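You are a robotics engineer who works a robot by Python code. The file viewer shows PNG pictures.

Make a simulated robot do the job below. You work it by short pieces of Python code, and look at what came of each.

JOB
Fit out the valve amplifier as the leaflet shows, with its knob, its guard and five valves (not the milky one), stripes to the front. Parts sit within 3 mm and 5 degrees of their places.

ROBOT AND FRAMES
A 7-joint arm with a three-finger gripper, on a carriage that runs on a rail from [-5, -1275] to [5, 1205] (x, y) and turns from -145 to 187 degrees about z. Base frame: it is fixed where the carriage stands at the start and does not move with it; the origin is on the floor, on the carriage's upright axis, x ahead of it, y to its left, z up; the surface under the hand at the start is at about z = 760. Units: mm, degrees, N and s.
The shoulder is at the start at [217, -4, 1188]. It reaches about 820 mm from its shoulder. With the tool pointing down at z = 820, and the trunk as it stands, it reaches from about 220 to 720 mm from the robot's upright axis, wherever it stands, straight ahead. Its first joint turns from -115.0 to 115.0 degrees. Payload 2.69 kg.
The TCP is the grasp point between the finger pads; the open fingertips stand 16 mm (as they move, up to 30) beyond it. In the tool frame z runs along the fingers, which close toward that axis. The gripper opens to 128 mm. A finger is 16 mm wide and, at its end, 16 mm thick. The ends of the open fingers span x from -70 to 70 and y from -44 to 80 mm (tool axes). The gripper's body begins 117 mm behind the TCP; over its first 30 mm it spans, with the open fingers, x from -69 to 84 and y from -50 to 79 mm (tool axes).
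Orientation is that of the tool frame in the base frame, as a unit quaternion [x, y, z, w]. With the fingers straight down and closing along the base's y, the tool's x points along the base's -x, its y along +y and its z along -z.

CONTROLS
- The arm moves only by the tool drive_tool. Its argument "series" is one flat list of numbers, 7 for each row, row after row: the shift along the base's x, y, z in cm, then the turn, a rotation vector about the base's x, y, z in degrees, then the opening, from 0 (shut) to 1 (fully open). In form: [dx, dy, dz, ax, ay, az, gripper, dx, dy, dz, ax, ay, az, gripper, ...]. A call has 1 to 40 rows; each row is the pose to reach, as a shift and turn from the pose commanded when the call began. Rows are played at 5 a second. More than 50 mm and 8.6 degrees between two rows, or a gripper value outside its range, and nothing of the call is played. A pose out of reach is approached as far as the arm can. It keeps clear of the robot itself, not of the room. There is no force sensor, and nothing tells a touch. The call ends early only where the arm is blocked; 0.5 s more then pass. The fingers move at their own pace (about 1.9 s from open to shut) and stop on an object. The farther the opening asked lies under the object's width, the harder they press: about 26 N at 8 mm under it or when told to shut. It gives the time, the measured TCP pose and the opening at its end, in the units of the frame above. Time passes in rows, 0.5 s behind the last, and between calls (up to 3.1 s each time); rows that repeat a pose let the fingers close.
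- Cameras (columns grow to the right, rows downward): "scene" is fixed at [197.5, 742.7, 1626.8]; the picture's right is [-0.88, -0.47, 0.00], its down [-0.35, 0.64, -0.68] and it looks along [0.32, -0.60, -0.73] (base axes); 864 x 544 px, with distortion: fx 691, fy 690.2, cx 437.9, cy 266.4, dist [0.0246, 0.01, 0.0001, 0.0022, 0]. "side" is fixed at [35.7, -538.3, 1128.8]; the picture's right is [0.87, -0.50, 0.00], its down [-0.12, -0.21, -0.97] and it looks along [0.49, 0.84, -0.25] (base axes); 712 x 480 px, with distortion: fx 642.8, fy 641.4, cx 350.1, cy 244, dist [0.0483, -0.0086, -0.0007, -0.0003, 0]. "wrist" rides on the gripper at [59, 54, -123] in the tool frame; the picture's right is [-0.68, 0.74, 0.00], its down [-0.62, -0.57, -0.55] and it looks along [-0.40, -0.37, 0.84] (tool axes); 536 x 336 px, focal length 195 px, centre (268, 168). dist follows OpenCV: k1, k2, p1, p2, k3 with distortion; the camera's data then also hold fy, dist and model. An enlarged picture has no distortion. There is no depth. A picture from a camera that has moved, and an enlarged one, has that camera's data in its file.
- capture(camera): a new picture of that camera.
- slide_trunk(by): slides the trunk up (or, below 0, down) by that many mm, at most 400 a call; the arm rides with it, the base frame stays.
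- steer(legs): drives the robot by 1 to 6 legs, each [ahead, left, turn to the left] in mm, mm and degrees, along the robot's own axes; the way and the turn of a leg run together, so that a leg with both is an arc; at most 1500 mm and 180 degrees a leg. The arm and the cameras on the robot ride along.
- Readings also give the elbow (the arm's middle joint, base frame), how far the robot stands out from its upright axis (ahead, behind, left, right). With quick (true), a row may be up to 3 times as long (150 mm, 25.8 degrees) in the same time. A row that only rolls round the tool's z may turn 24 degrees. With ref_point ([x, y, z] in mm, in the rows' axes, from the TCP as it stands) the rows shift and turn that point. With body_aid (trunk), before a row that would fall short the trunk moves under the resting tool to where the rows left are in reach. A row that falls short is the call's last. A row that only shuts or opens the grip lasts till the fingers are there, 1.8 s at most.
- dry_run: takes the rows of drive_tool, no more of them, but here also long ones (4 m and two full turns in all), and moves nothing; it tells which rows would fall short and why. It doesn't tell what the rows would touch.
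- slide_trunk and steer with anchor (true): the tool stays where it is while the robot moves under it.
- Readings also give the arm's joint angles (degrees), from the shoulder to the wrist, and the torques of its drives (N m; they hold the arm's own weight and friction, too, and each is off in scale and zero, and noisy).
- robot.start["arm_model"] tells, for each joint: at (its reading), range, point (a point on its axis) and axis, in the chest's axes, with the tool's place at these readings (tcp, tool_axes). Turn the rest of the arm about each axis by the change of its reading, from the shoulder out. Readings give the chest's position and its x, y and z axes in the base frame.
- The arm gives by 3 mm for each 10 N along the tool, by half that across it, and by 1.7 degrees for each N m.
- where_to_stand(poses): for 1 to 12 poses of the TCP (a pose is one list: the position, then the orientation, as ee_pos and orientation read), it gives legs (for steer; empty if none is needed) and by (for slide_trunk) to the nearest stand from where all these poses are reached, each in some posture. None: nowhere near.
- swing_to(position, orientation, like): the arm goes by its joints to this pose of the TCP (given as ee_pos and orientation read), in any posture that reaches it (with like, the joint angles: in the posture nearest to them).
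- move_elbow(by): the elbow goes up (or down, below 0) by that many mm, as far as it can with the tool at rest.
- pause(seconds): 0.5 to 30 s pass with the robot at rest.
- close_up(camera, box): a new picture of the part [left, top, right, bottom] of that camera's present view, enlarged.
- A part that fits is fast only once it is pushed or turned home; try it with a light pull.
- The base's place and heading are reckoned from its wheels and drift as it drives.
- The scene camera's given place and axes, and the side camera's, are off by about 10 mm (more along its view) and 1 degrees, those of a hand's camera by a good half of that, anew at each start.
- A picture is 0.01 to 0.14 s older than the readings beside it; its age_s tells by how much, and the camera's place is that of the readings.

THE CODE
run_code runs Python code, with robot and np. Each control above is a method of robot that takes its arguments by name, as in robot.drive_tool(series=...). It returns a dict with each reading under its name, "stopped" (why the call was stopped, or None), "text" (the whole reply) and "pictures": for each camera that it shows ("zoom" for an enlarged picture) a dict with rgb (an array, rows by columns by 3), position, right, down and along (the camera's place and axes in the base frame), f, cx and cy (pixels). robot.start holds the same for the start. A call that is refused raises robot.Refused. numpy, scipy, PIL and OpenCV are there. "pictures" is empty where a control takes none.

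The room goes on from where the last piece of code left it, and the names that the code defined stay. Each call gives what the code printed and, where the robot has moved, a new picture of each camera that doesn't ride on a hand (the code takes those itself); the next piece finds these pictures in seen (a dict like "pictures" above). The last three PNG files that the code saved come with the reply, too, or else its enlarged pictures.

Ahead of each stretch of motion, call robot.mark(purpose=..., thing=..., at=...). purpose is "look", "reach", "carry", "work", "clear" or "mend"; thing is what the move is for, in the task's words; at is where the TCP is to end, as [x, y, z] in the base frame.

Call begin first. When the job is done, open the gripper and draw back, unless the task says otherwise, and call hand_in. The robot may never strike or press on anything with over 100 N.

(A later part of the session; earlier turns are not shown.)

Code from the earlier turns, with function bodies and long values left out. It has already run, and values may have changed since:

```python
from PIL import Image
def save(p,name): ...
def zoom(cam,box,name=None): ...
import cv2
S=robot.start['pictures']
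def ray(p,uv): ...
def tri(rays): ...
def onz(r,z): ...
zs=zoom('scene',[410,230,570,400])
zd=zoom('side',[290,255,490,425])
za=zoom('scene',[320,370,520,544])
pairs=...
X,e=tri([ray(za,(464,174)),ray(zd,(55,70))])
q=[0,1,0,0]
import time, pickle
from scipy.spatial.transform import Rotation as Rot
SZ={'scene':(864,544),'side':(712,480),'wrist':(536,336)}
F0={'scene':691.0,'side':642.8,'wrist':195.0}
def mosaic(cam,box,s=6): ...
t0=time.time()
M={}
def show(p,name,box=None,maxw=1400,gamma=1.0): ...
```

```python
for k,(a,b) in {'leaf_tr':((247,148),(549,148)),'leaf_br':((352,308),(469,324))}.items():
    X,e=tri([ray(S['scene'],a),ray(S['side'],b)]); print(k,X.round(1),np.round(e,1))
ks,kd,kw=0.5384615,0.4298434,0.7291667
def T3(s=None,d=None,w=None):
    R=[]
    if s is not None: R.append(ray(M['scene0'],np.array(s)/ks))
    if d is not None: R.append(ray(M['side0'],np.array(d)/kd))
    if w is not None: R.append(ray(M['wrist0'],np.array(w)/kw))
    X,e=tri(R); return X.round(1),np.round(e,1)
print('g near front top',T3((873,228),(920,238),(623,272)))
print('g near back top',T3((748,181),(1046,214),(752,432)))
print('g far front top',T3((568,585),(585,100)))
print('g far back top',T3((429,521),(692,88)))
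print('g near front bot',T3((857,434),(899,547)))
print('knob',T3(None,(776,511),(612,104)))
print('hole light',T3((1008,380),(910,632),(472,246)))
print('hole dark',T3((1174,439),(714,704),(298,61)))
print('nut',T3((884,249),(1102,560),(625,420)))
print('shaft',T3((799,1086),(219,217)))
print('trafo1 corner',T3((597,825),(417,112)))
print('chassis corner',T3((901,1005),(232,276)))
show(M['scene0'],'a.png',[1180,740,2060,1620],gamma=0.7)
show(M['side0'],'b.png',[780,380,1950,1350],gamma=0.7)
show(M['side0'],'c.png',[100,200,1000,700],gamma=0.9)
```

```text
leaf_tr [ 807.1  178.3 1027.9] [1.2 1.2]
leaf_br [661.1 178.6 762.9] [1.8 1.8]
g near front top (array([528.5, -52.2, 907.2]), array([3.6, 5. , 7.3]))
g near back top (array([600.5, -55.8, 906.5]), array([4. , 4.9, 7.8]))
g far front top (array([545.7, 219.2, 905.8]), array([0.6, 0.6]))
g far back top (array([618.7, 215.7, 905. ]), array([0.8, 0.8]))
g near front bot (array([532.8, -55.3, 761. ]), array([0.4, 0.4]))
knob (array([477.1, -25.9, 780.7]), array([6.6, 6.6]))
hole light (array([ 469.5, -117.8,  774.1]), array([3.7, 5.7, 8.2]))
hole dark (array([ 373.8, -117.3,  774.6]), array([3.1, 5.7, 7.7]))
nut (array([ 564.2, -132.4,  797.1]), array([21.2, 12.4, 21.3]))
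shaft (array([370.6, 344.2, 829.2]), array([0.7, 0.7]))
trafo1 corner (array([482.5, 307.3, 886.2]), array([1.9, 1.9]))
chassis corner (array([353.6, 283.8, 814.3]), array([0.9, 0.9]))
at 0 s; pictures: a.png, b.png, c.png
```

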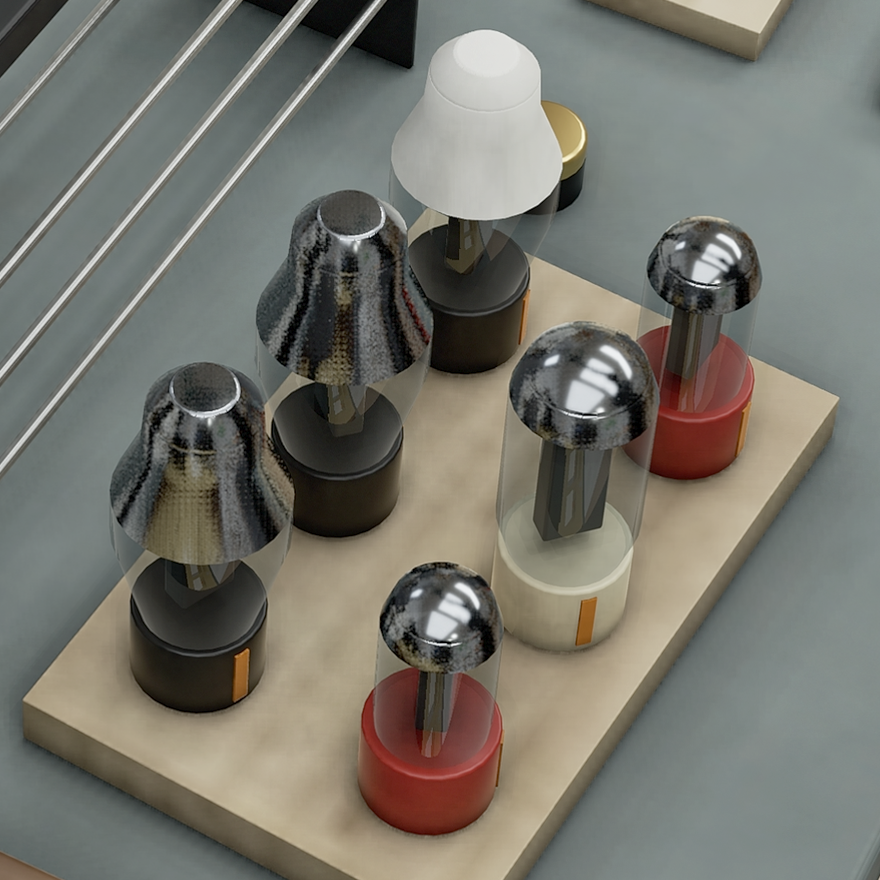

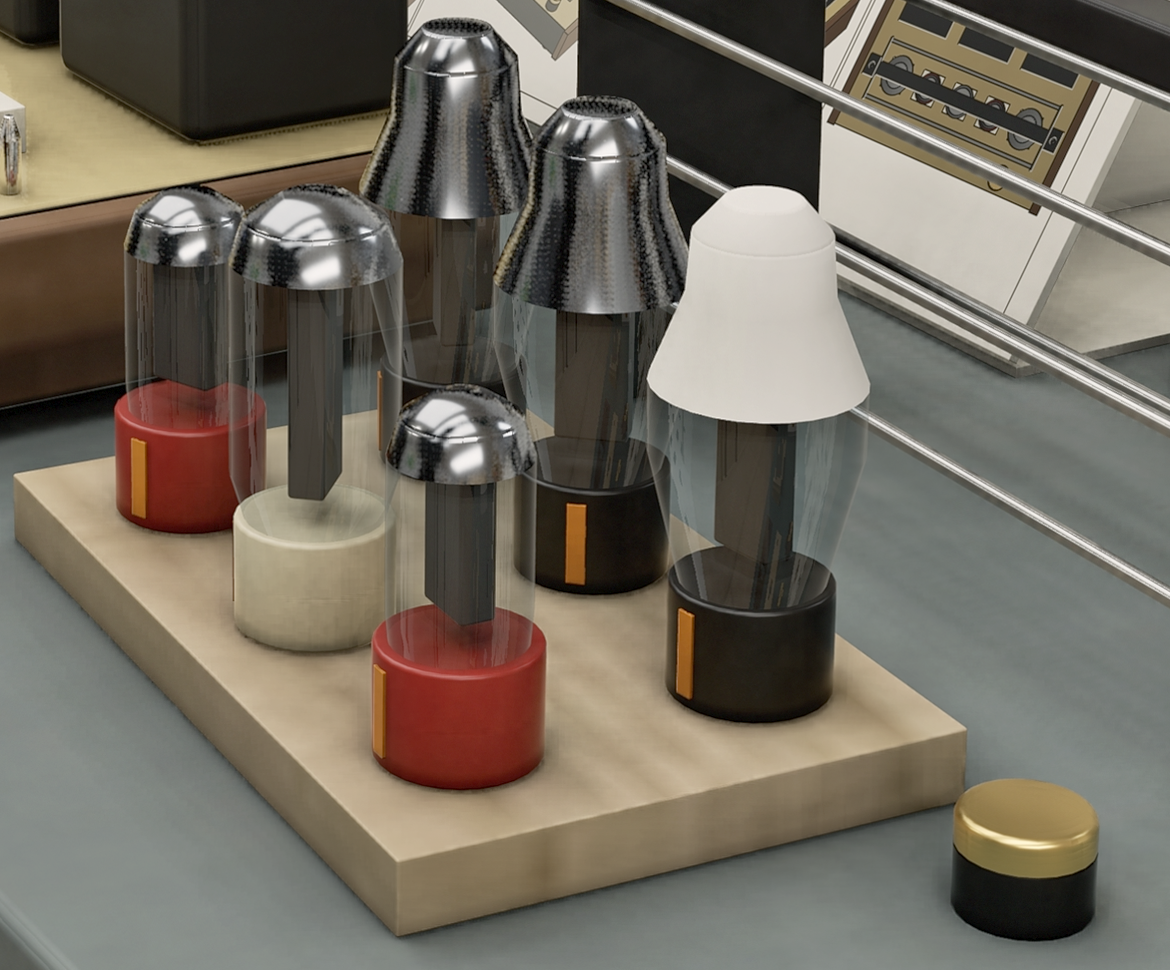

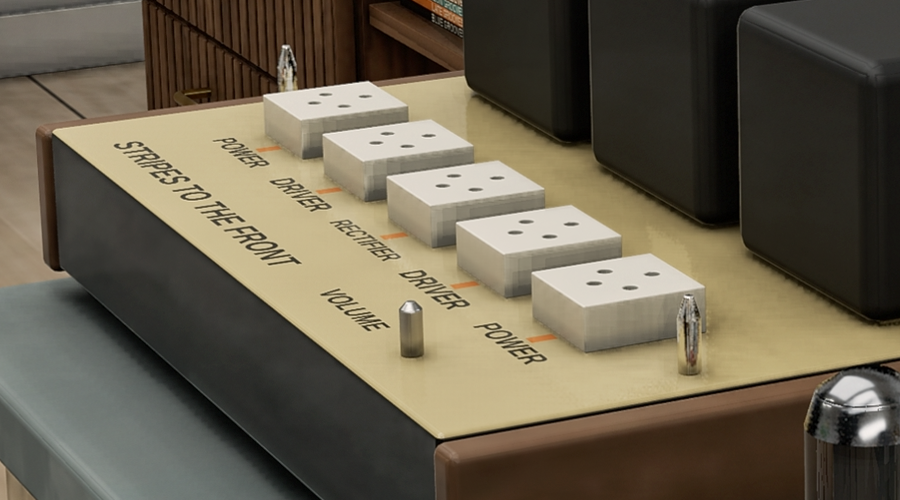

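```python
def proj(p,X):
    X=np.atleast_2d(X)-np.array(p['position'],float)
    z=X@p['along']; return np.stack([p['cx']+p['f']*(X@p['right'])/z,p['cy']+p['f']*(X@p['down'])/z],-1)
def cylhit(r,c,R):
    o,d=r; a=d[:2]@d[:2]; oc=o[:2]-np.array(c[:2]); b=2*oc@d[:2]; cc=oc@oc-R*R; D=b*b-4*a*cc
    t=(-b-np.sqrt(max(D,0)))/(2*a); P=o+t*d
    return np.degrees(np.arctan2(P[1]-c[1],P[0]-c[0]))%360,P[2]
sc,sd=M['scene0'],M['side0']
A=lambda u,v:(u+1180,v+740); B=lambda u,v:(u+780,v+380)
# base silhouettes at mid height (left,right)
base={'cream':((A(496,582),A(631,590)),(B(234,575),B(388,575))),
'red_l':((A(360,755),A(501,762)),(B(116,462),B(265,462))),
'red_r':((A(624,405),A(752,412)),(B(373,698),B(545,698))),
'blk_l':((A(131,637),A(267,637)),None),
'blk_m':((A(273,458),A(402,461)),(B(513,515),B(670,515))),
'milky':(None,(B(667,635),B(835,635)))}
stripe={'cream':(A(586,621),None),'red_l':(A(502,757),B(139,477)),'red_r':(A(743,433),B(378,711)),'blk_l':(A(241,675),B(379,410)),'blk_m':(None,B(576,543)),'milky':(A(526,315),B(685,654))}
rough={'cream':(411.2,116.5),'red_l':(415.8,183.2),'red_r':(404.7,50.2),'blk_l':(482.7,175.8),'blk_m':(477.4,109.1),'milky':(470.9,43.5)}
for k,(s,d) in base.items():
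    out=[k]
    for p,e,st in ((sc,s,stripe[k][0]),(sd,d,stripe[k][1])):
        if e is None: continue
        m=(np.array(e[0])+e[1])/2; c=onz(ray(p,m),787)
        o=np.array(p['position']); dist=np.linalg.norm(np.r_[rough[k],787]-o)
        w=np.arccos(ray(p,e[0])[1]@ray(p,e[1])[1])*dist
        # centre on the mid ray nearest the rough centre
        oo,dd=ray(p,m); t=((np.array(rough[k])-oo[:2])@dd[:2])/(dd[:2]@dd[:2]); c=oo+t*dd
        out+=[c.round(1),'D',round(w,1)]
        if st is not None: out+=['az,z',np.round(cylhit(ray(p,st),c,w/2+0.5),1)]
    print(*out)
# profiles from the side camera
def prof(p,c,pts):
    for uv in pts:
        o,d=ray(p,uv); t=((np.array(c)-o[:2])@d[:2])/(d[:2]@d[:2]); P=o+t*d
        print('   r %.1f z %.1f'%(np.linalg.norm(P[:2]-c),P[2]))
print('milky'); prof(sd,rough['milky'],[B(835,685),B(835,585),B(862,460),B(870,390),B(850,330),B(838,290),B(835,238),B(803,195)])
print('milky L'); prof(sd,rough['milky'],[B(667,685),B(667,585),B(651,460),B(648,382),B(676,320),B(686,285),B(691,235),B(727,193)])
print('red'); prof(sd,rough['red_r'],[B(373,748),B(373,645),B(386,630),B(386,455),B(392,425),B(420,395)]);prof(sd,rough['red_r'],[B(544,748),B(546,645),B(532,630),B(536,455),B(530,425),B(505,395)])
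print('cream'); prof(sd,rough['cream'],[B(234,620),B(234,525),B(230,480),B(230,265),B(236,225),B(270,193)]);prof(sd,rough['cream'],[B(403,265),B(395,225)])
```

```text
cream [408.9 115.7 783.1] D 34.3 az,z [130.8 791.1] [410.7 116.8 786.4] D 32.6
red_l [414.8 182.8 786.7] D 34.6 az,z [186.5 796.7] [416.9 182.6 786.9] D 33.7 az,z [200.6 788.9]
red_r [403.   49.7 787.9] D 33.6 az,z [167.  791.5] [405.7  49.6 787.9] D 33.7 az,z [173.  788.5]
blk_l [482.8 175.8 785.2] D 34.3 az,z [153.9 788.6]
blk_m [477.  108.9 787.4] D 33.7 [477.  109.4 788.4] D 34.2 az,z [225.3 789.4]
milky [471.4  43.1 788.4] D 33.9 az,z [184.9 789. ]
milky
   r 17.9 z 778.6
   r 17.2 z 800.5
   r 21.7 z 827.8
   r 22.7 z 842.8
   r 18.4 z 855.2
   r 15.8 z 863.4
   r 14.8 z 874.2
   r 8.3 z 882.8
milky L
   r 16.1 z 776.6
   r 16.5 z 798.6
   r 20.3 z 825.7
   r 21.3 z 842.4
   r 16.0 z 855.7
   r 14.2 z 863.2
   r 13.4 z 873.7
   r 6.6 z 882.6
red
   r 15.7 z 777.0
   r 15.8 z 799.1
   r 13.2 z 802.2
   r 13.4 z 838.9
   r 12.2 z 845.1
   r 6.9 z 851.3
   r 17.9 z 777.7
   r 18.0 z 799.7
   r 15.3 z 802.8
   r 15.5 z 839.4
   r 14.3 z 845.5
   r 9.4 z 851.5
cream
   r 16.9 z 776.3
   r 16.8 z 798.0
   r 17.6 z 808.2
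   r 17.3 z 856.0
   r 16.0 z 864.7
   r 8.9 z 871.6
   r 18.6 z 856.0
   r 16.9 z 864.7
at 0 s; pictures: none, as the robot has not moved
```

```python
robot.mark(purpose='reach',thing='cream rectifier valve',at=[590,168,1125])
r=robot.steer(legs=[[0.9,221,0]])
print(r['text'])
last=r
w=robot.capture(camera='wrist'); save(w['pictures']['wrist'],'c.png'); print(w['text'])
```

```text
t: 2.0
ee_pos: [590.9, 170.3, 1125.5]
orientation: [-0.001, 1.0, 0.0, 0.0]
opening: 128.1
joint angles: [1.4, 6.2, 23.3, 88.2, -23.1, 81.0, -30.7]
joint torques: [-0.07, 0.04, -12.51, -5.0, -0.08, 0.0, 0.08]
elbow: [363.5, 198.5, 1458.5]
trunk travel left (down, up): [-825.0, 165.0]
robot x, y, heading: [2.6, 217.5, 0.0]
stands out: [670.0, 219.0, 1195.0, 1706.0]
chest position: [1.6, 220.7, 1208.1]
chest axes: [[1.0, 0.0017, 0.0], [-0.0017, 1.0, -0.0006], [0.0, 0.0006, 1.0]]
taken
at 2 s; pictures: scene, side, c.png
```

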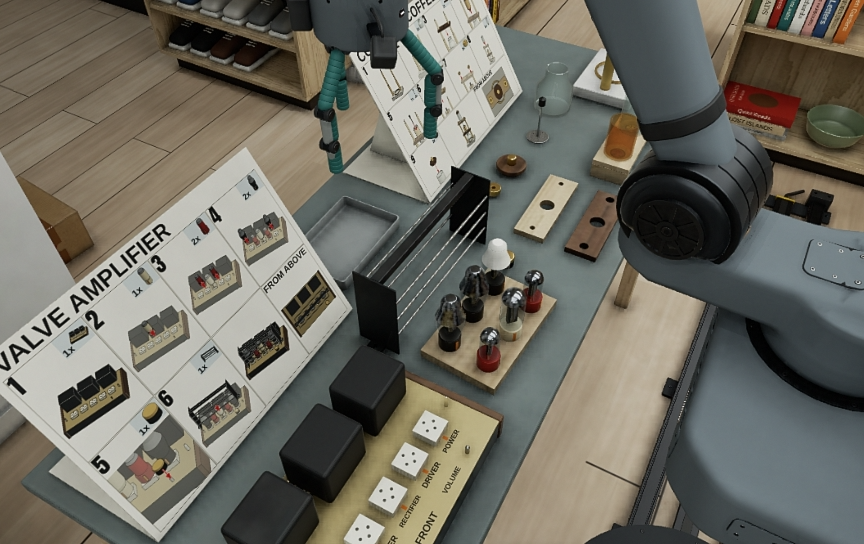

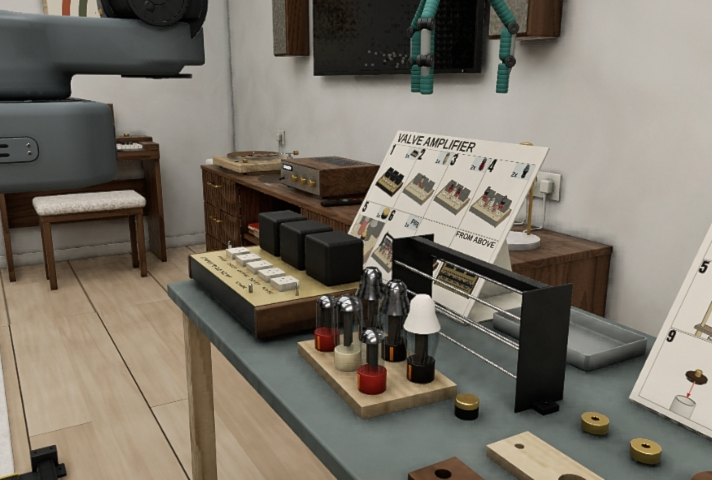

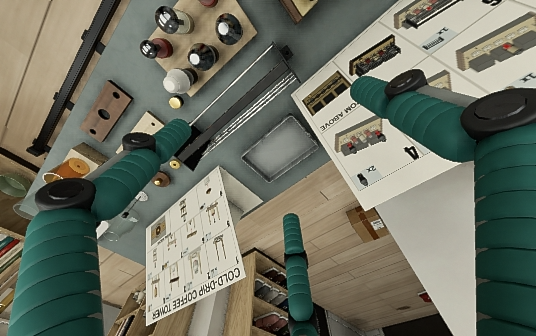

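```python
M['wrist1']=mosaic('wrist',[70,0,400,200]); M['wrist1']['read']=last
M['wrist0']['read']=robot.start
M['sceneF1']=mosaic('scene',[310,20,454,180]); M['sideF1']=mosaic('side',[402,0,520,100])
print({k:M['wrist1'][k] for k in ('position','right','down','along')})
print({k:M['wrist0'][k] for k in ('position','right','down','along')})
print(show(M['wrist1'],'a.png'),show(M['sceneF1'],'b.png'),show(M['sideF1'],'c.png'))
```

```text
{'position': array([ 529.2,  223.1, 1248.9]), 'right': array([ 6.736e-01,  7.390e-01, -6.000e-04]), 'down': array([ 0.618 , -0.5629,  0.5488]), 'along': array([ 0.4052, -0.3701, -0.8359])}
{'position': array([5.286e+02, 4.000e-01, 1.248e+03]), 'right': array([6.756e-01, 7.373e-01, 3.000e-04]), 'down': array([ 0.6168, -0.5654,  0.5476]), 'along': array([ 0.4039, -0.3698, -0.8368])}
0.7070707070707071 1 1
at 2 s; pictures: a.png, b.png, c.png
```

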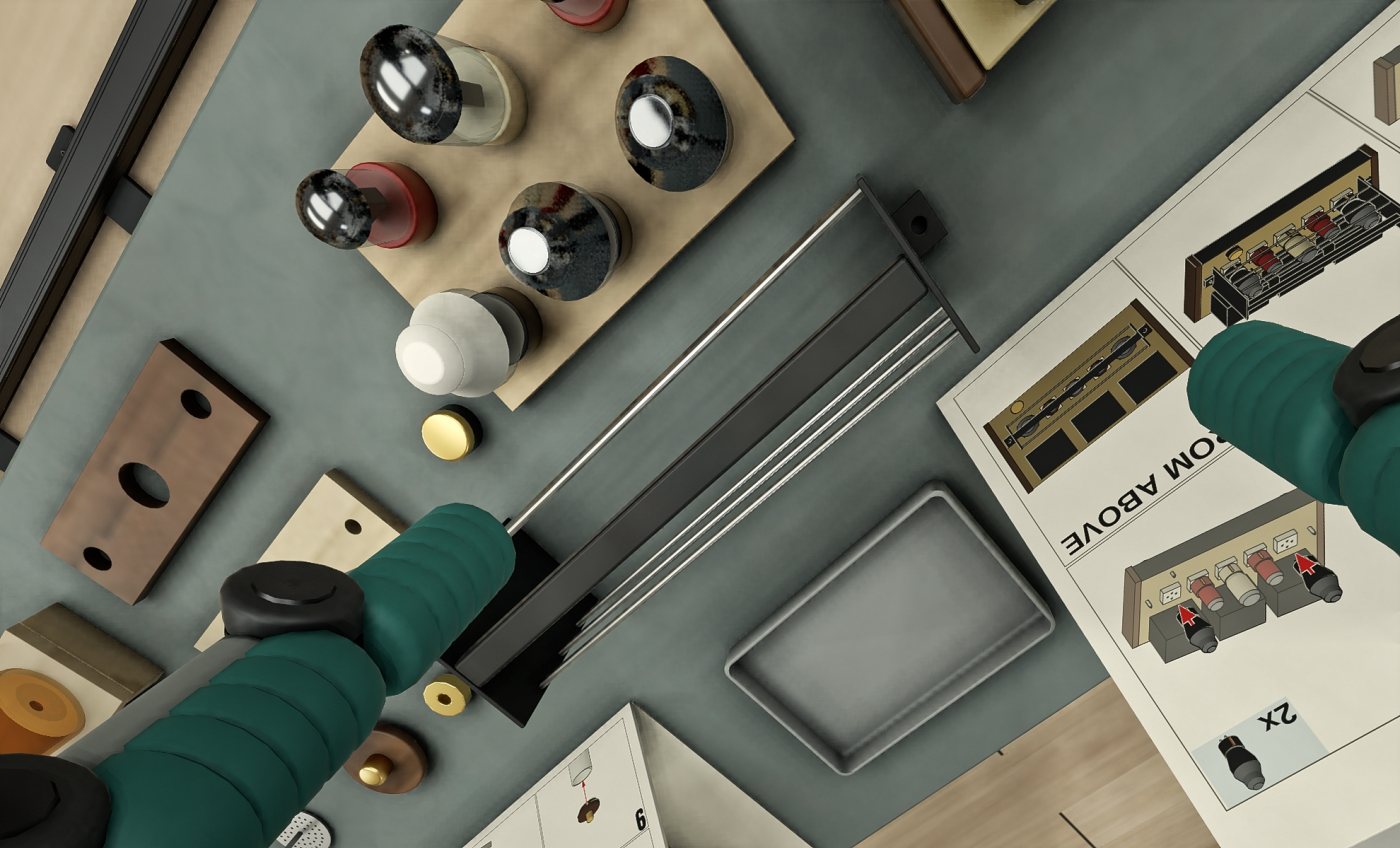

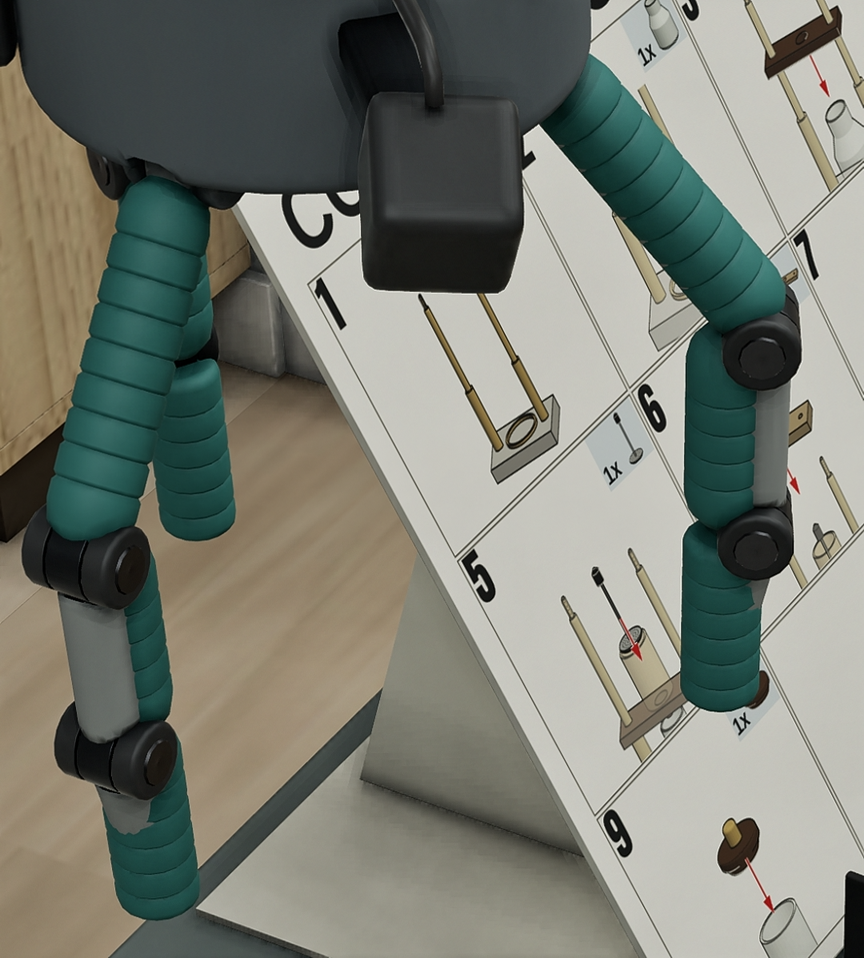

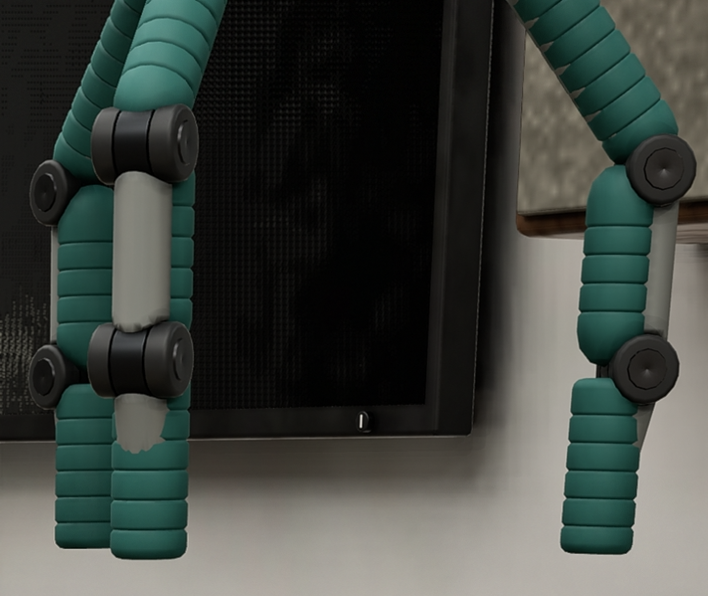

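```python
R0=Rot.from_quat([0,1,0,0])
def Rpsi(psi): return Rot.from_euler('z',psi,degrees=True)*R0
cmd={'p':np.array([590.9,170.0,1125.2]),'R':Rpsi(0.1),'g':1.0}
LOG=[]
def psi_of(R):
    x=R.as_matrix()[:,1]; return np.degrees(np.arctan2(x[1],x[0]))-90
def rows_from(poses):
    out=[]
    for p,R,g in poses:
        out+=list((np.array(p)-cmd['p'])/10)+list((R*cmd['R'].inv()).as_rotvec(degrees=True))+[float(np.clip(g,0,1))]
    return [float(x) for x in out]
def play(poses,dry=False):
    global last
    s=rows_from(poses)
    if dry: print(len(poses),'rows:',robot.dry_run(series=s)['text']); return
    r=robot.drive_tool(series=s); last=r
    cmd.update(p=np.array(poses[-1][0],float),R=poses[-1][1],g=poses[-1][2])
    Rm=Rot.from_quat(r['orientation'])
    LOG.append((cmd['p'].copy(),cmd['R'],r))
    print('t',r['t'],'stopped',r['stopped'],'ee',r['ee_pos'],'ee-cmd',(np.array(r['ee_pos'])-cmd['p']).round(1),'rot err',(Rm*cmd['R'].inv()).as_rotvec(degrees=True).round(2),'psi %.1f'%psi_of(Rm),'open',r['opening'])
    print('   q',r['joint angles'],'tau',r['joint torques'],'chest',r['chest position'])
    return r
def path(wps,R1=None,g1=None,v=170.,rad=35.,rwin=(0,1),gwin=(0,1),n=None):
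    # smooth path through the way points from the commanded pose; the turn and the opening run inside windows of the way
    P=[cmd['p']]+[np.array(w,float) for w in wps]
    pts=[P[0]]
    for i in range(1,len(P)-1):
        a,b,c=P[i-1],P[i],P[i+1]; la,lc=np.linalg.norm(b-a),np.linalg.norm(c-b)
        ra=min(rad,la*(0.5 if i>1 else 0.9)); rc=min(rad,lc*(0.5 if i<len(P)-2 else 0.9))
        s,e=b+(a-b)/la*ra,b+(c-b)/lc*rc
        pts+=[(1-t)**2*s+2*t*(1-t)*b+t*t*e for t in np.linspace(0,1,15)]
    pts.append(P[-1]); pts=np.array(pts)
    L=np.r_[0,np.cumsum(np.linalg.norm(np.diff(pts,axis=0),axis=1))]; tot=max(L[-1],1e-6)
    R1=cmd['R'] if R1 is None else R1; g1=cmd['g'] if g1 is None else g1
    rv=(R1*cmd['R'].inv()).as_rotvec(degrees=True)
    N=n or max(2,int(np.ceil(1.5*tot/(v*0.2))))
    while True:
        t=np.arange(0,N+1)/N; s=t*t*(3-2*t)
        fr=np.clip((s-rwin[0])/(rwin[1]-rwin[0]),0,1)
        if np.max(np.diff(fr))*np.linalg.norm(rv)<=8.0: break
        N+=1
    fg=np.clip((s-gwin[0])/(gwin[1]-gwin[0]),0,1)
    return [(np.array([np.interp(s[i]*tot,L,pts[:,k]) for k in range(3)]),Rot.from_rotvec(rv*fr[i],degrees=True)*cmd['R'],cmd['g']+(g1-cmd['g'])*fg[i]) for i in range(1,N+1)]
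robot.mark(purpose='reach',thing='cream rectifier valve',at=[411,117,925])
ps=path([[411,117,985],[411,117,925]],Rpsi(-25),50/128,rad=60,rwin=(0,0.85),gwin=(0,0.7))
play(ps,dry=True); play(ps)
w=robot.capture(camera='wrist'); save(w['pictures']['wrist'],'c.png')
```

```text
13 rows: every row is in reach
t 5.0 stopped None ee [410.5, 116.6, 924.2] ee-cmd [-0.5 -0.4 -0.8] rot err [-0.02 -0.11  0.04] psi -25.0 open 50.1
   q [-6.0, 37.9, 31.4, 145.2, -1.0, 3.8, -7.8] tau [-0.54, 0.33, -9.77, -0.88, -0.06, -0.14, 0.07] chest [1.6, 220.2, 1207.7]
at 5 s; pictures: scene, side, c.png
```

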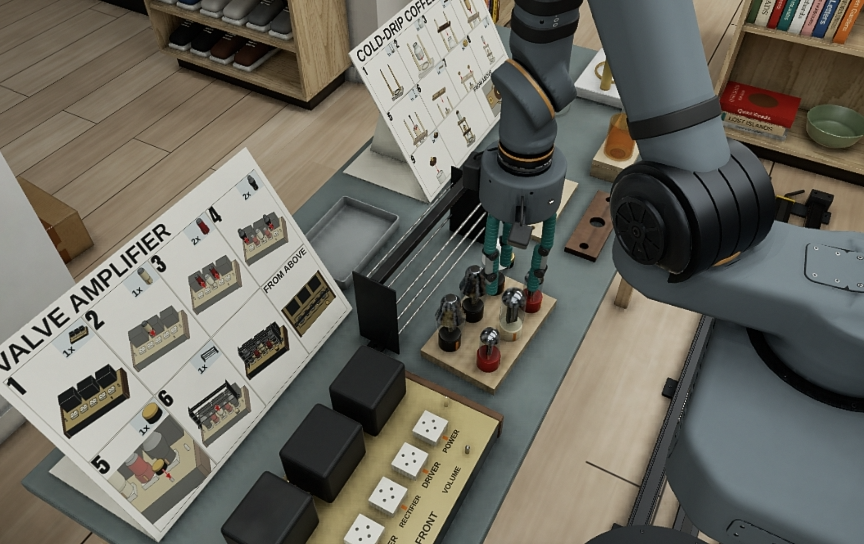

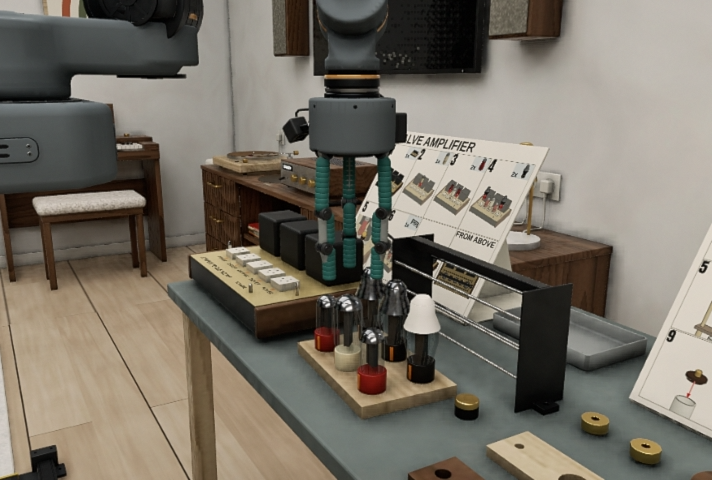

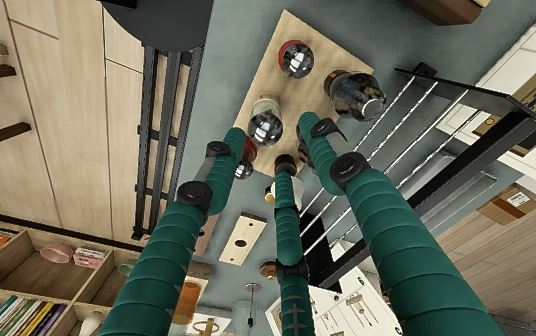

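```python
M['wrist2']=mosaic('wrist',[195,0,536,280]); M['wrist2']['read']=last
M['side2']=mosaic('side',[290,75,409,380]); M['scene2']=mosaic('scene',[450,150,594,340])
print(show(M['wrist2'],'a.png',maxw=1500),show(M['side2'],'b.png'),show(M['scene2'],'c.png'))
```

```text
0.7334963325183375 0.7650273224043715 1
at 5 s; pictures: a.png, b.png, c.png
```

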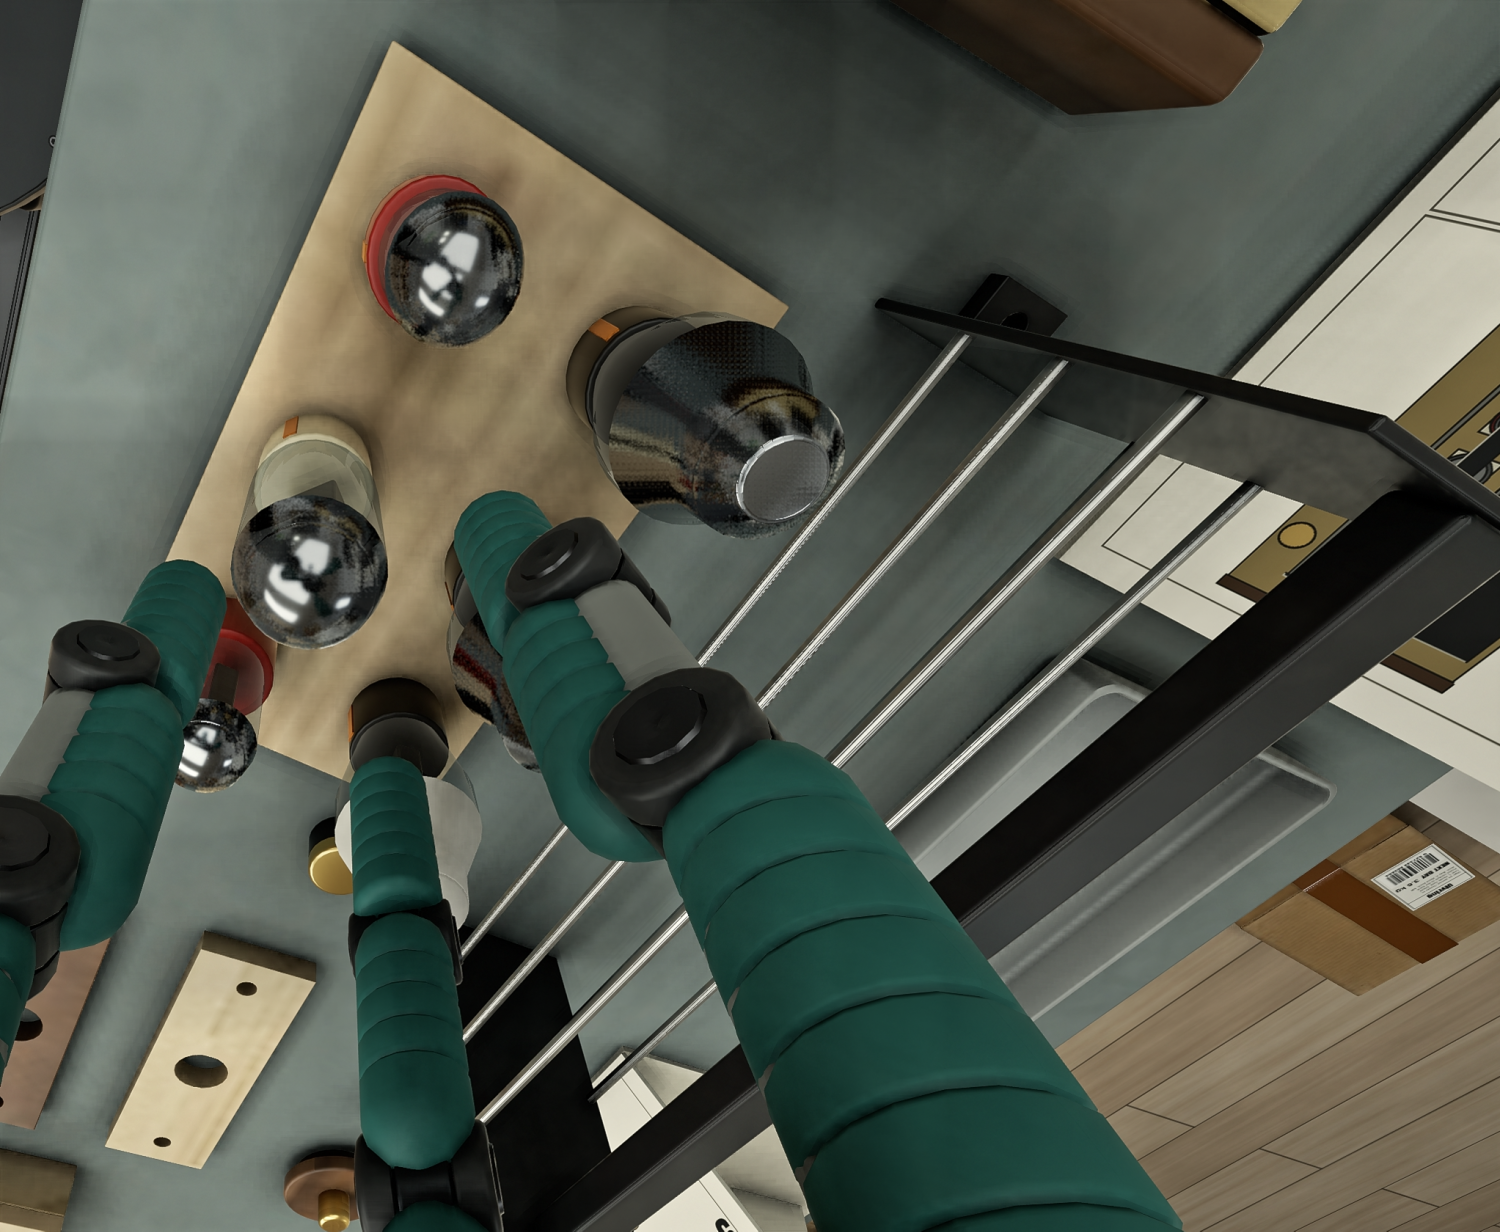

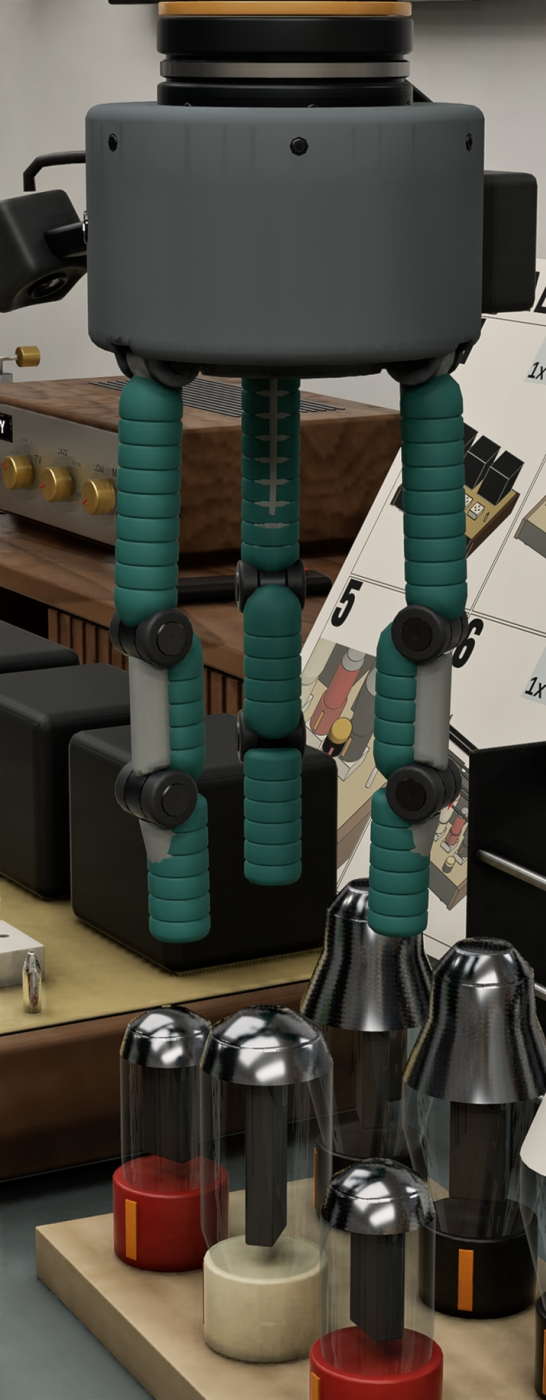

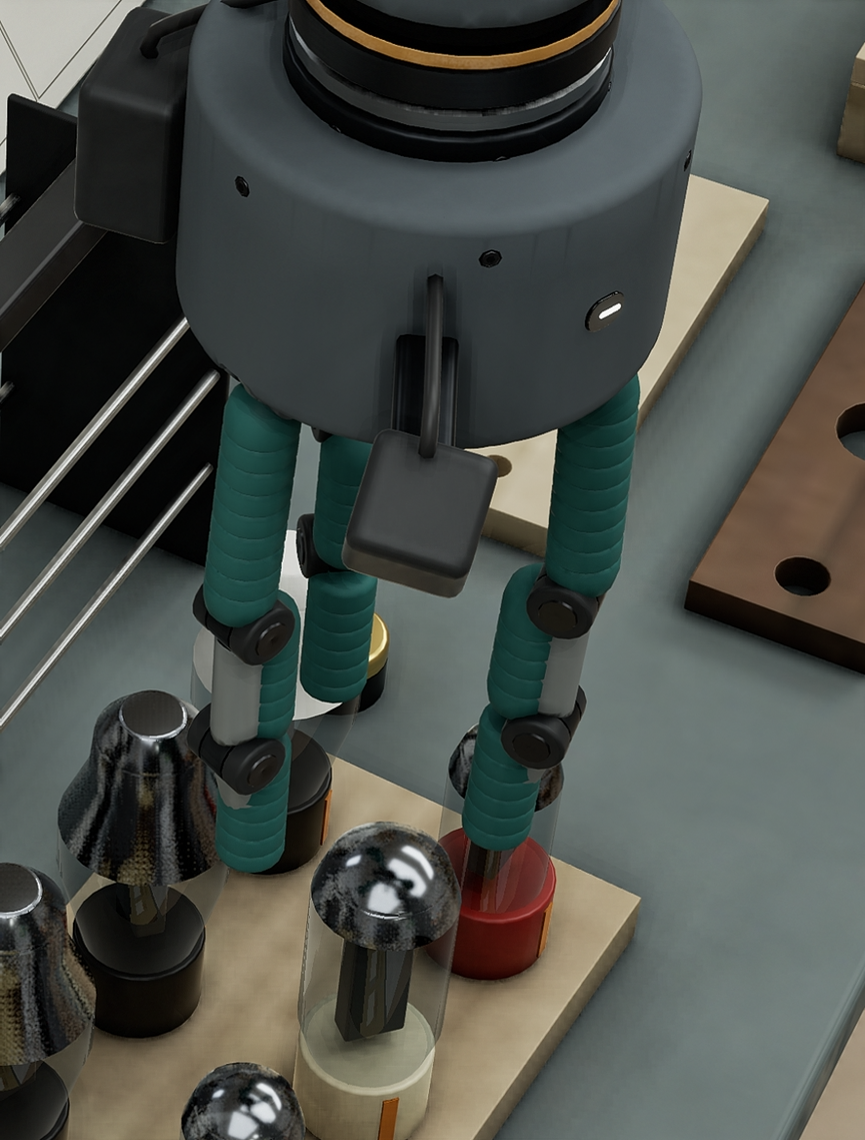

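```python
OBS={}
def add(img,k,d,off=(0,0)):
    for n,uv in d.items(): OBS.setdefault(img,{})[n]=(np.array(uv,float)+0.5)/k-0.5+off
def montage(img,names=None,fn='a.png',half=22,z=4,gamma=0.75,cols=7,pts=None):
    p=M[img]; pts=pts or OBS[img]; names=names or list(pts); T=[]
    for n in names:
        u,v=pts[n]; W=2*half*z
        Mx=np.array([[z,0,W/2-z*u],[0,z,W/2-z*v]],float)
        t=cv2.warpAffine(p['rgb'],Mx,(W,W),flags=cv2.INTER_CUBIC); t=(255*(t/255.)**gamma).astype(np.uint8); c=W//2
        for a,b in (((c-12,c),(c-3,c)),((c+3,c),(c+12,c)),((c,c-12),(c,c-3)),((c,c+3),(c,c+12))): cv2.line(t,a,b,(255,0,255),1)
        cv2.putText(t,n,(2,13),cv2.FONT_HERSHEY_SIMPLEX,0.5,(0,255,255),1); t[:,0]=255; t[0]=255; T.append(t)
    while len(T)%cols: T.append(np.zeros_like(T[0]))
    Image.fromarray(np.vstack([np.hstack(T[i:i+cols]) for i in range(0,len(T),cols)])).save(fn)
from scipy.ndimage import map_coordinates, gaussian_filter
def gray(p):
    if '_f' not in p: p['_f']=np.stack([gaussian_filter((p['rgb'][...,i].astype(np.float32)/255)**0.7,0.7) for i in range(3)])
    return p['_f']
def samp(p,uv):
    G=gray(p); return np.stack([map_coordinates(G[i],[uv[...,1],uv[...,0]],order=1,mode='nearest') for i in range(3)],-1)
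def blob(p,uv,rmax,thr=0.35):
    # ellipse through the first strong edge around uv
    c=np.array(uv,float)
    for it in range(3):
        a=np.linspace(0,2*np.pi,48,endpoint=False); D=np.stack([np.cos(a),np.sin(a)],-1); s=np.arange(1.5,rmax,0.25)
        I=samp(p,c+D[:,None]*s[None,:,None]); g=np.linalg.norm(np.gradient(I,axis=1),axis=-1)
        pts=c+D*s[g.argmax(1)][:,None]; keep=np.ones(48,bool)
        for j in range(4):
            e=cv2.fitEllipse(pts[keep].astype(np.float32)); t=np.radians(e[2]); Q=(pts-e[0])@np.array([[np.cos(t),-np.sin(t)],[np.sin(t),np.cos(t)]])/(np.array(e[1])/2)
            res=np.abs(np.linalg.norm(Q,axis=1)-1)*np.mean(e[1])/2; keep=res<max(0.6,np.percentile(res,75))
        c=np.array(e[0])
    return c,e[1],np.median(res)
add('scene0',ks,{'tray_fl':(884,902),'lh1':(1008,380),'lh2':(1055,307),'lh3':(1101,238),'lc_bl':(949,381),'lc_fl':(1042,416),'lc_br':(1067,209),'lc_fr':(1156,236),'dh1':(1174,439),'dh2':(1217,362),'dh3':(1258,290),'lf_knob':(347,622),'lf_fc':(412,641),'nut2':(884,249),'ch_fr':(901,1005),'g_far_ft':(568,585),'g_far_bt':(429,521),'g_near_ft':(873,228),'g_near_bt':(748,181)})
add('scene0',1,{'tray_fr':(839,398),'tray_bl':(24,703),'blk_l':(204,390),'blk_m':(351,213),'milky':(483,54)},(1180,740))
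add('side0',kd,{'lh1':(910,632),'dh1':(714,704),'lc_fl':(826,633),'lc_bl':(931,595),'nut1':(1102,560),'nut2':(1229,628),'ch_fr':(232,276),'g_far_ft':(585,100),'g_far_bt':(692,88),'g_near_ft':(920,238),'g_near_bt':(1046,214)})
add('side0',1,{'tray_fl':(14,477),'tray_fr':(398,862),'tray_br':(966,730),'blk_l':(457,27),'blk_m':(599,107),'knob':(1027,809),'lf_knob':(995,185)},(780,380))
add('wrist0',kw,{'lh1':(472,246),'lh2':(389,349),'lh3':(316,441),'lc_fl':(447,168),'lc_bl':(541,267),'lc_fr':(254,424),'lc_br':(343,499),'dh1':(298,61),'dh2':(218,186),'dh3':(149,296),'knob':(612,103),'nut1':(625,420),'nut2':(551,496),'tray_br':(702,66),'lf_knob':(1378,28),'lf_fc':(1264,47),'g_near_ft':(623,272),'g_near_bt':(752,432)})
add('wrist1',0.7070707,{'tray_bl':(794,139),'tray_br':(513,411),'blk_l':(651,121),'blk_m':(528,250),'milky':(426,365),'knob':(447,435),'dh1':(196,404),'dh2':(144,485),'dh3':(97,559),'lh1':(353,527),'nut1':(445,698),'lf_knob':(1018,408),'lf_fc':(953,398),'g_far_ft':(861,176),'g_far_bt':(980,349),'g_near_bt':(524,727)})
add('wrist2',0.7334963,{'tray_fl':(393,41),'tray_bl':(788,306),'blk_l':(785,478),'lh1':(246,989),'lh2':(201,1071),'lh3':(162,1142),'lc_fl':(201,950),'lc_bl':(316,982),'lc_fr':(106,1145),'lc_br':(201,1168),'lf_knob':(1297,535),'lf_fc':(1103,547),'g_far_ft':(1385,417)})
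montage('scene0',fn='a.png'); montage('side0',fn='b.png'); montage('wrist0',fn='c.png')
```

```text
at 5 s; pictures: a.png, b.png, c.png
```

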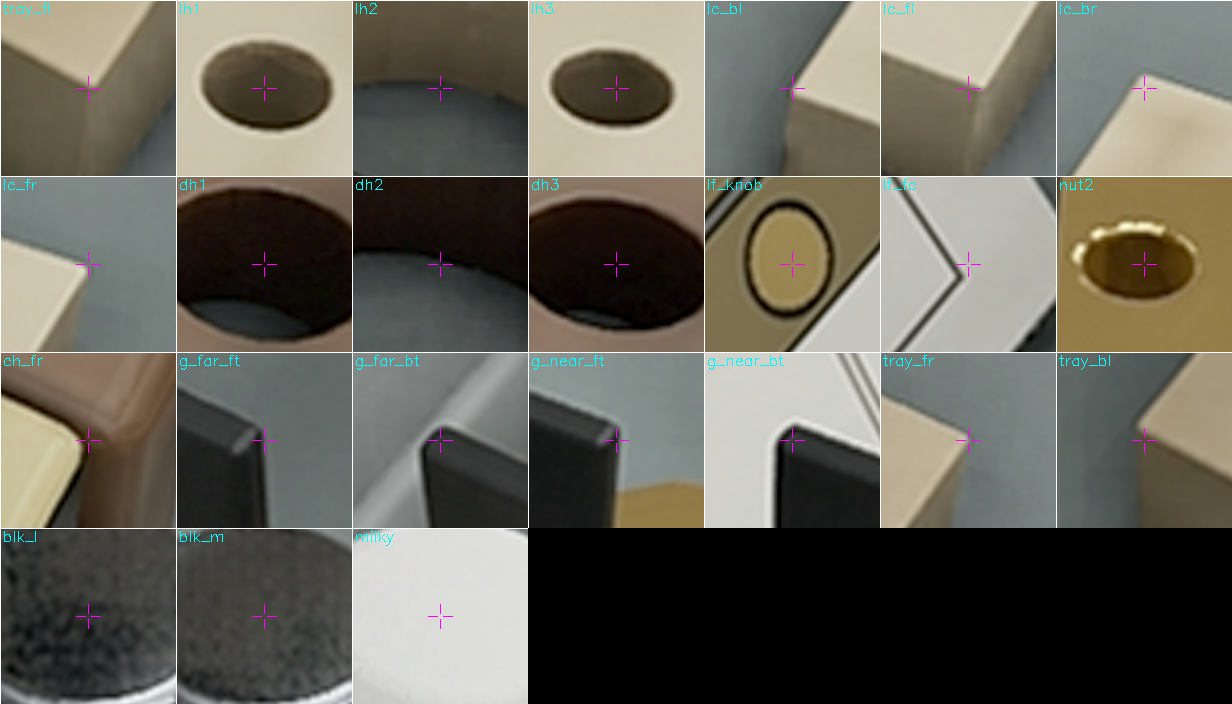

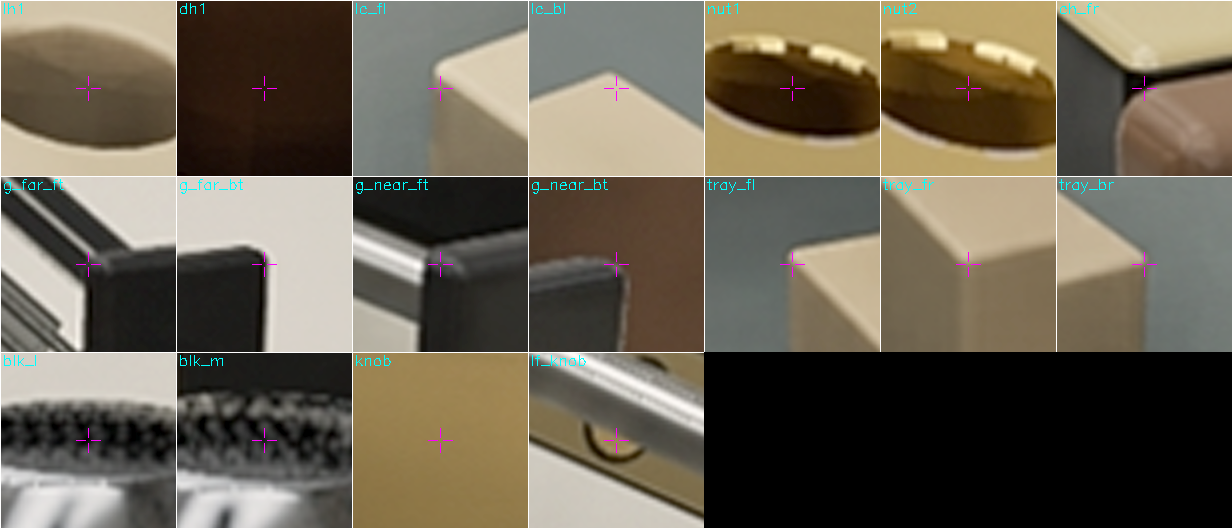

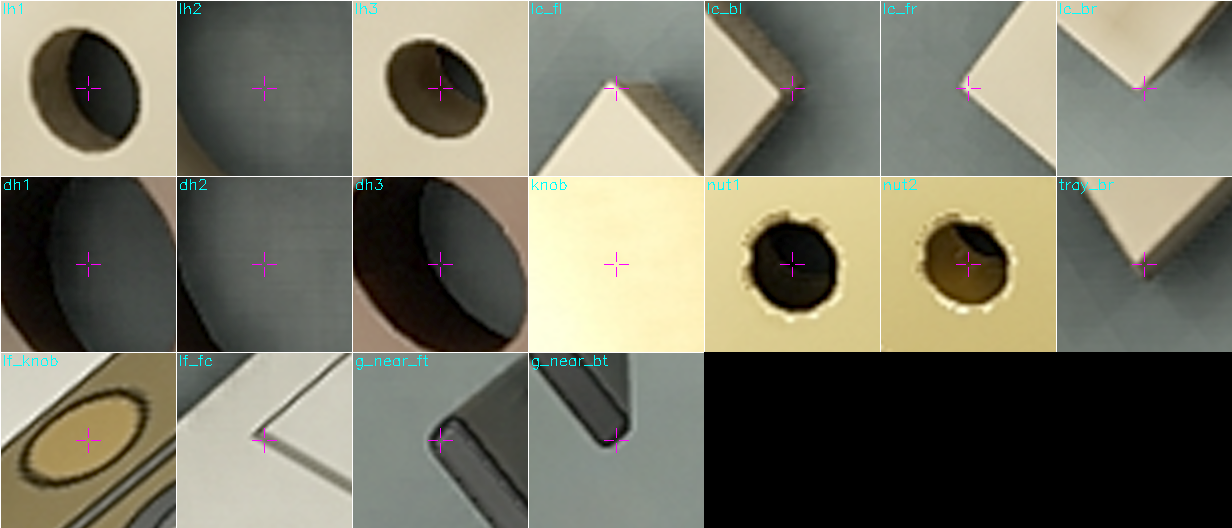

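```python
def nudge(img,d,z=4):
    for n,dd in d.items(): OBS[img][n]=OBS[img][n]+np.array(dd)/z
nudge('scene0',{'tray_fl':(3,3),'lh1':(3,-3),'lh3':(-3,0),'lc_bl':(-1,3),'lc_fl':(12,3),'lc_br':(-2,-14),'dh1':(0,0),'dh3':(-2,1),'lf_knob':(-3,-6),'lf_fc':(-7,12),'nut2':(-6,-1),'ch_fr':(-8,-2),'g_far_ft':(-10,-2),'g_far_bt':(-5,-4),'g_near_ft':(-3,-6),'g_near_bt':(-7,-5),'tray_bl':(-8,-12)})
nudge('side0',{'lc_fl':(-8,-16),'lc_bl':(-7,-18),'nut1':(0,-4),'nut2':(-3,3),'ch_fr':(-17,-20),'g_far_ft':(2,-4),'g_far_bt':(-4,-13),'g_near_ft':(-4,-6),'g_near_bt':(-2,-6),'tray_fl':(-5,-10),'tray_fr':(0,-2),'tray_br':(0,-4),'lf_knob':(0,-8)})
nudge('wrist0',{'lh1':(-3,2),'lh3':(-4,0),'lc_fl':(-5,-10),'lc_bl':(-10,5),'lc_fr':(-9,-3),'lc_br':(-5,0),'nut1':(2,2),'nut2':(-2,-2),'tray_br':(-4,6),'lf_knob':(-5,-1),'lf_fc':(-9,-6),'g_near_ft':(0,-11),'g_near_bt':(3,-3)})
add('wrist2',0.7334963,{'A+d':(553,554),'A+p':(660,718),'B-d':(103,640)})
add('side2',0.7650273,{'B+d':(178,797),'B+p':(171,638),'C-d':(420,794),'C-p':(415,633)})
add('scene2',1,{'A+d':(263,770),'A+p':(272,640),'B-d':(533,745),'B-p':(556,612)})
montage('wrist1',fn='a.png',half=30,z=3); montage('wrist2',[n for n in OBS['wrist2'] if n[1] not in '+-'],fn='b.png',half=30,z=3)
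montage('wrist2',['A+d','A+p','B-d'],fn='x1.png',half=75,z=2,cols=4,gamma=0.5); montage('side2',fn='x2.png',half=30,z=5,cols=4,gamma=0.5); montage('scene2',fn='x3.png',half=30,z=5,cols=4,gamma=0.5)
import os
Image.fromarray(np.vstack([np.array(Image.open(f)) for f in ('x1.png','x2.png','x3.png')])).save('c.png')
for f in ('x1.png','x2.png','x3.png'): os.remove(f)
```

```text
at 5 s; pictures: a.png, b.png, c.png
```

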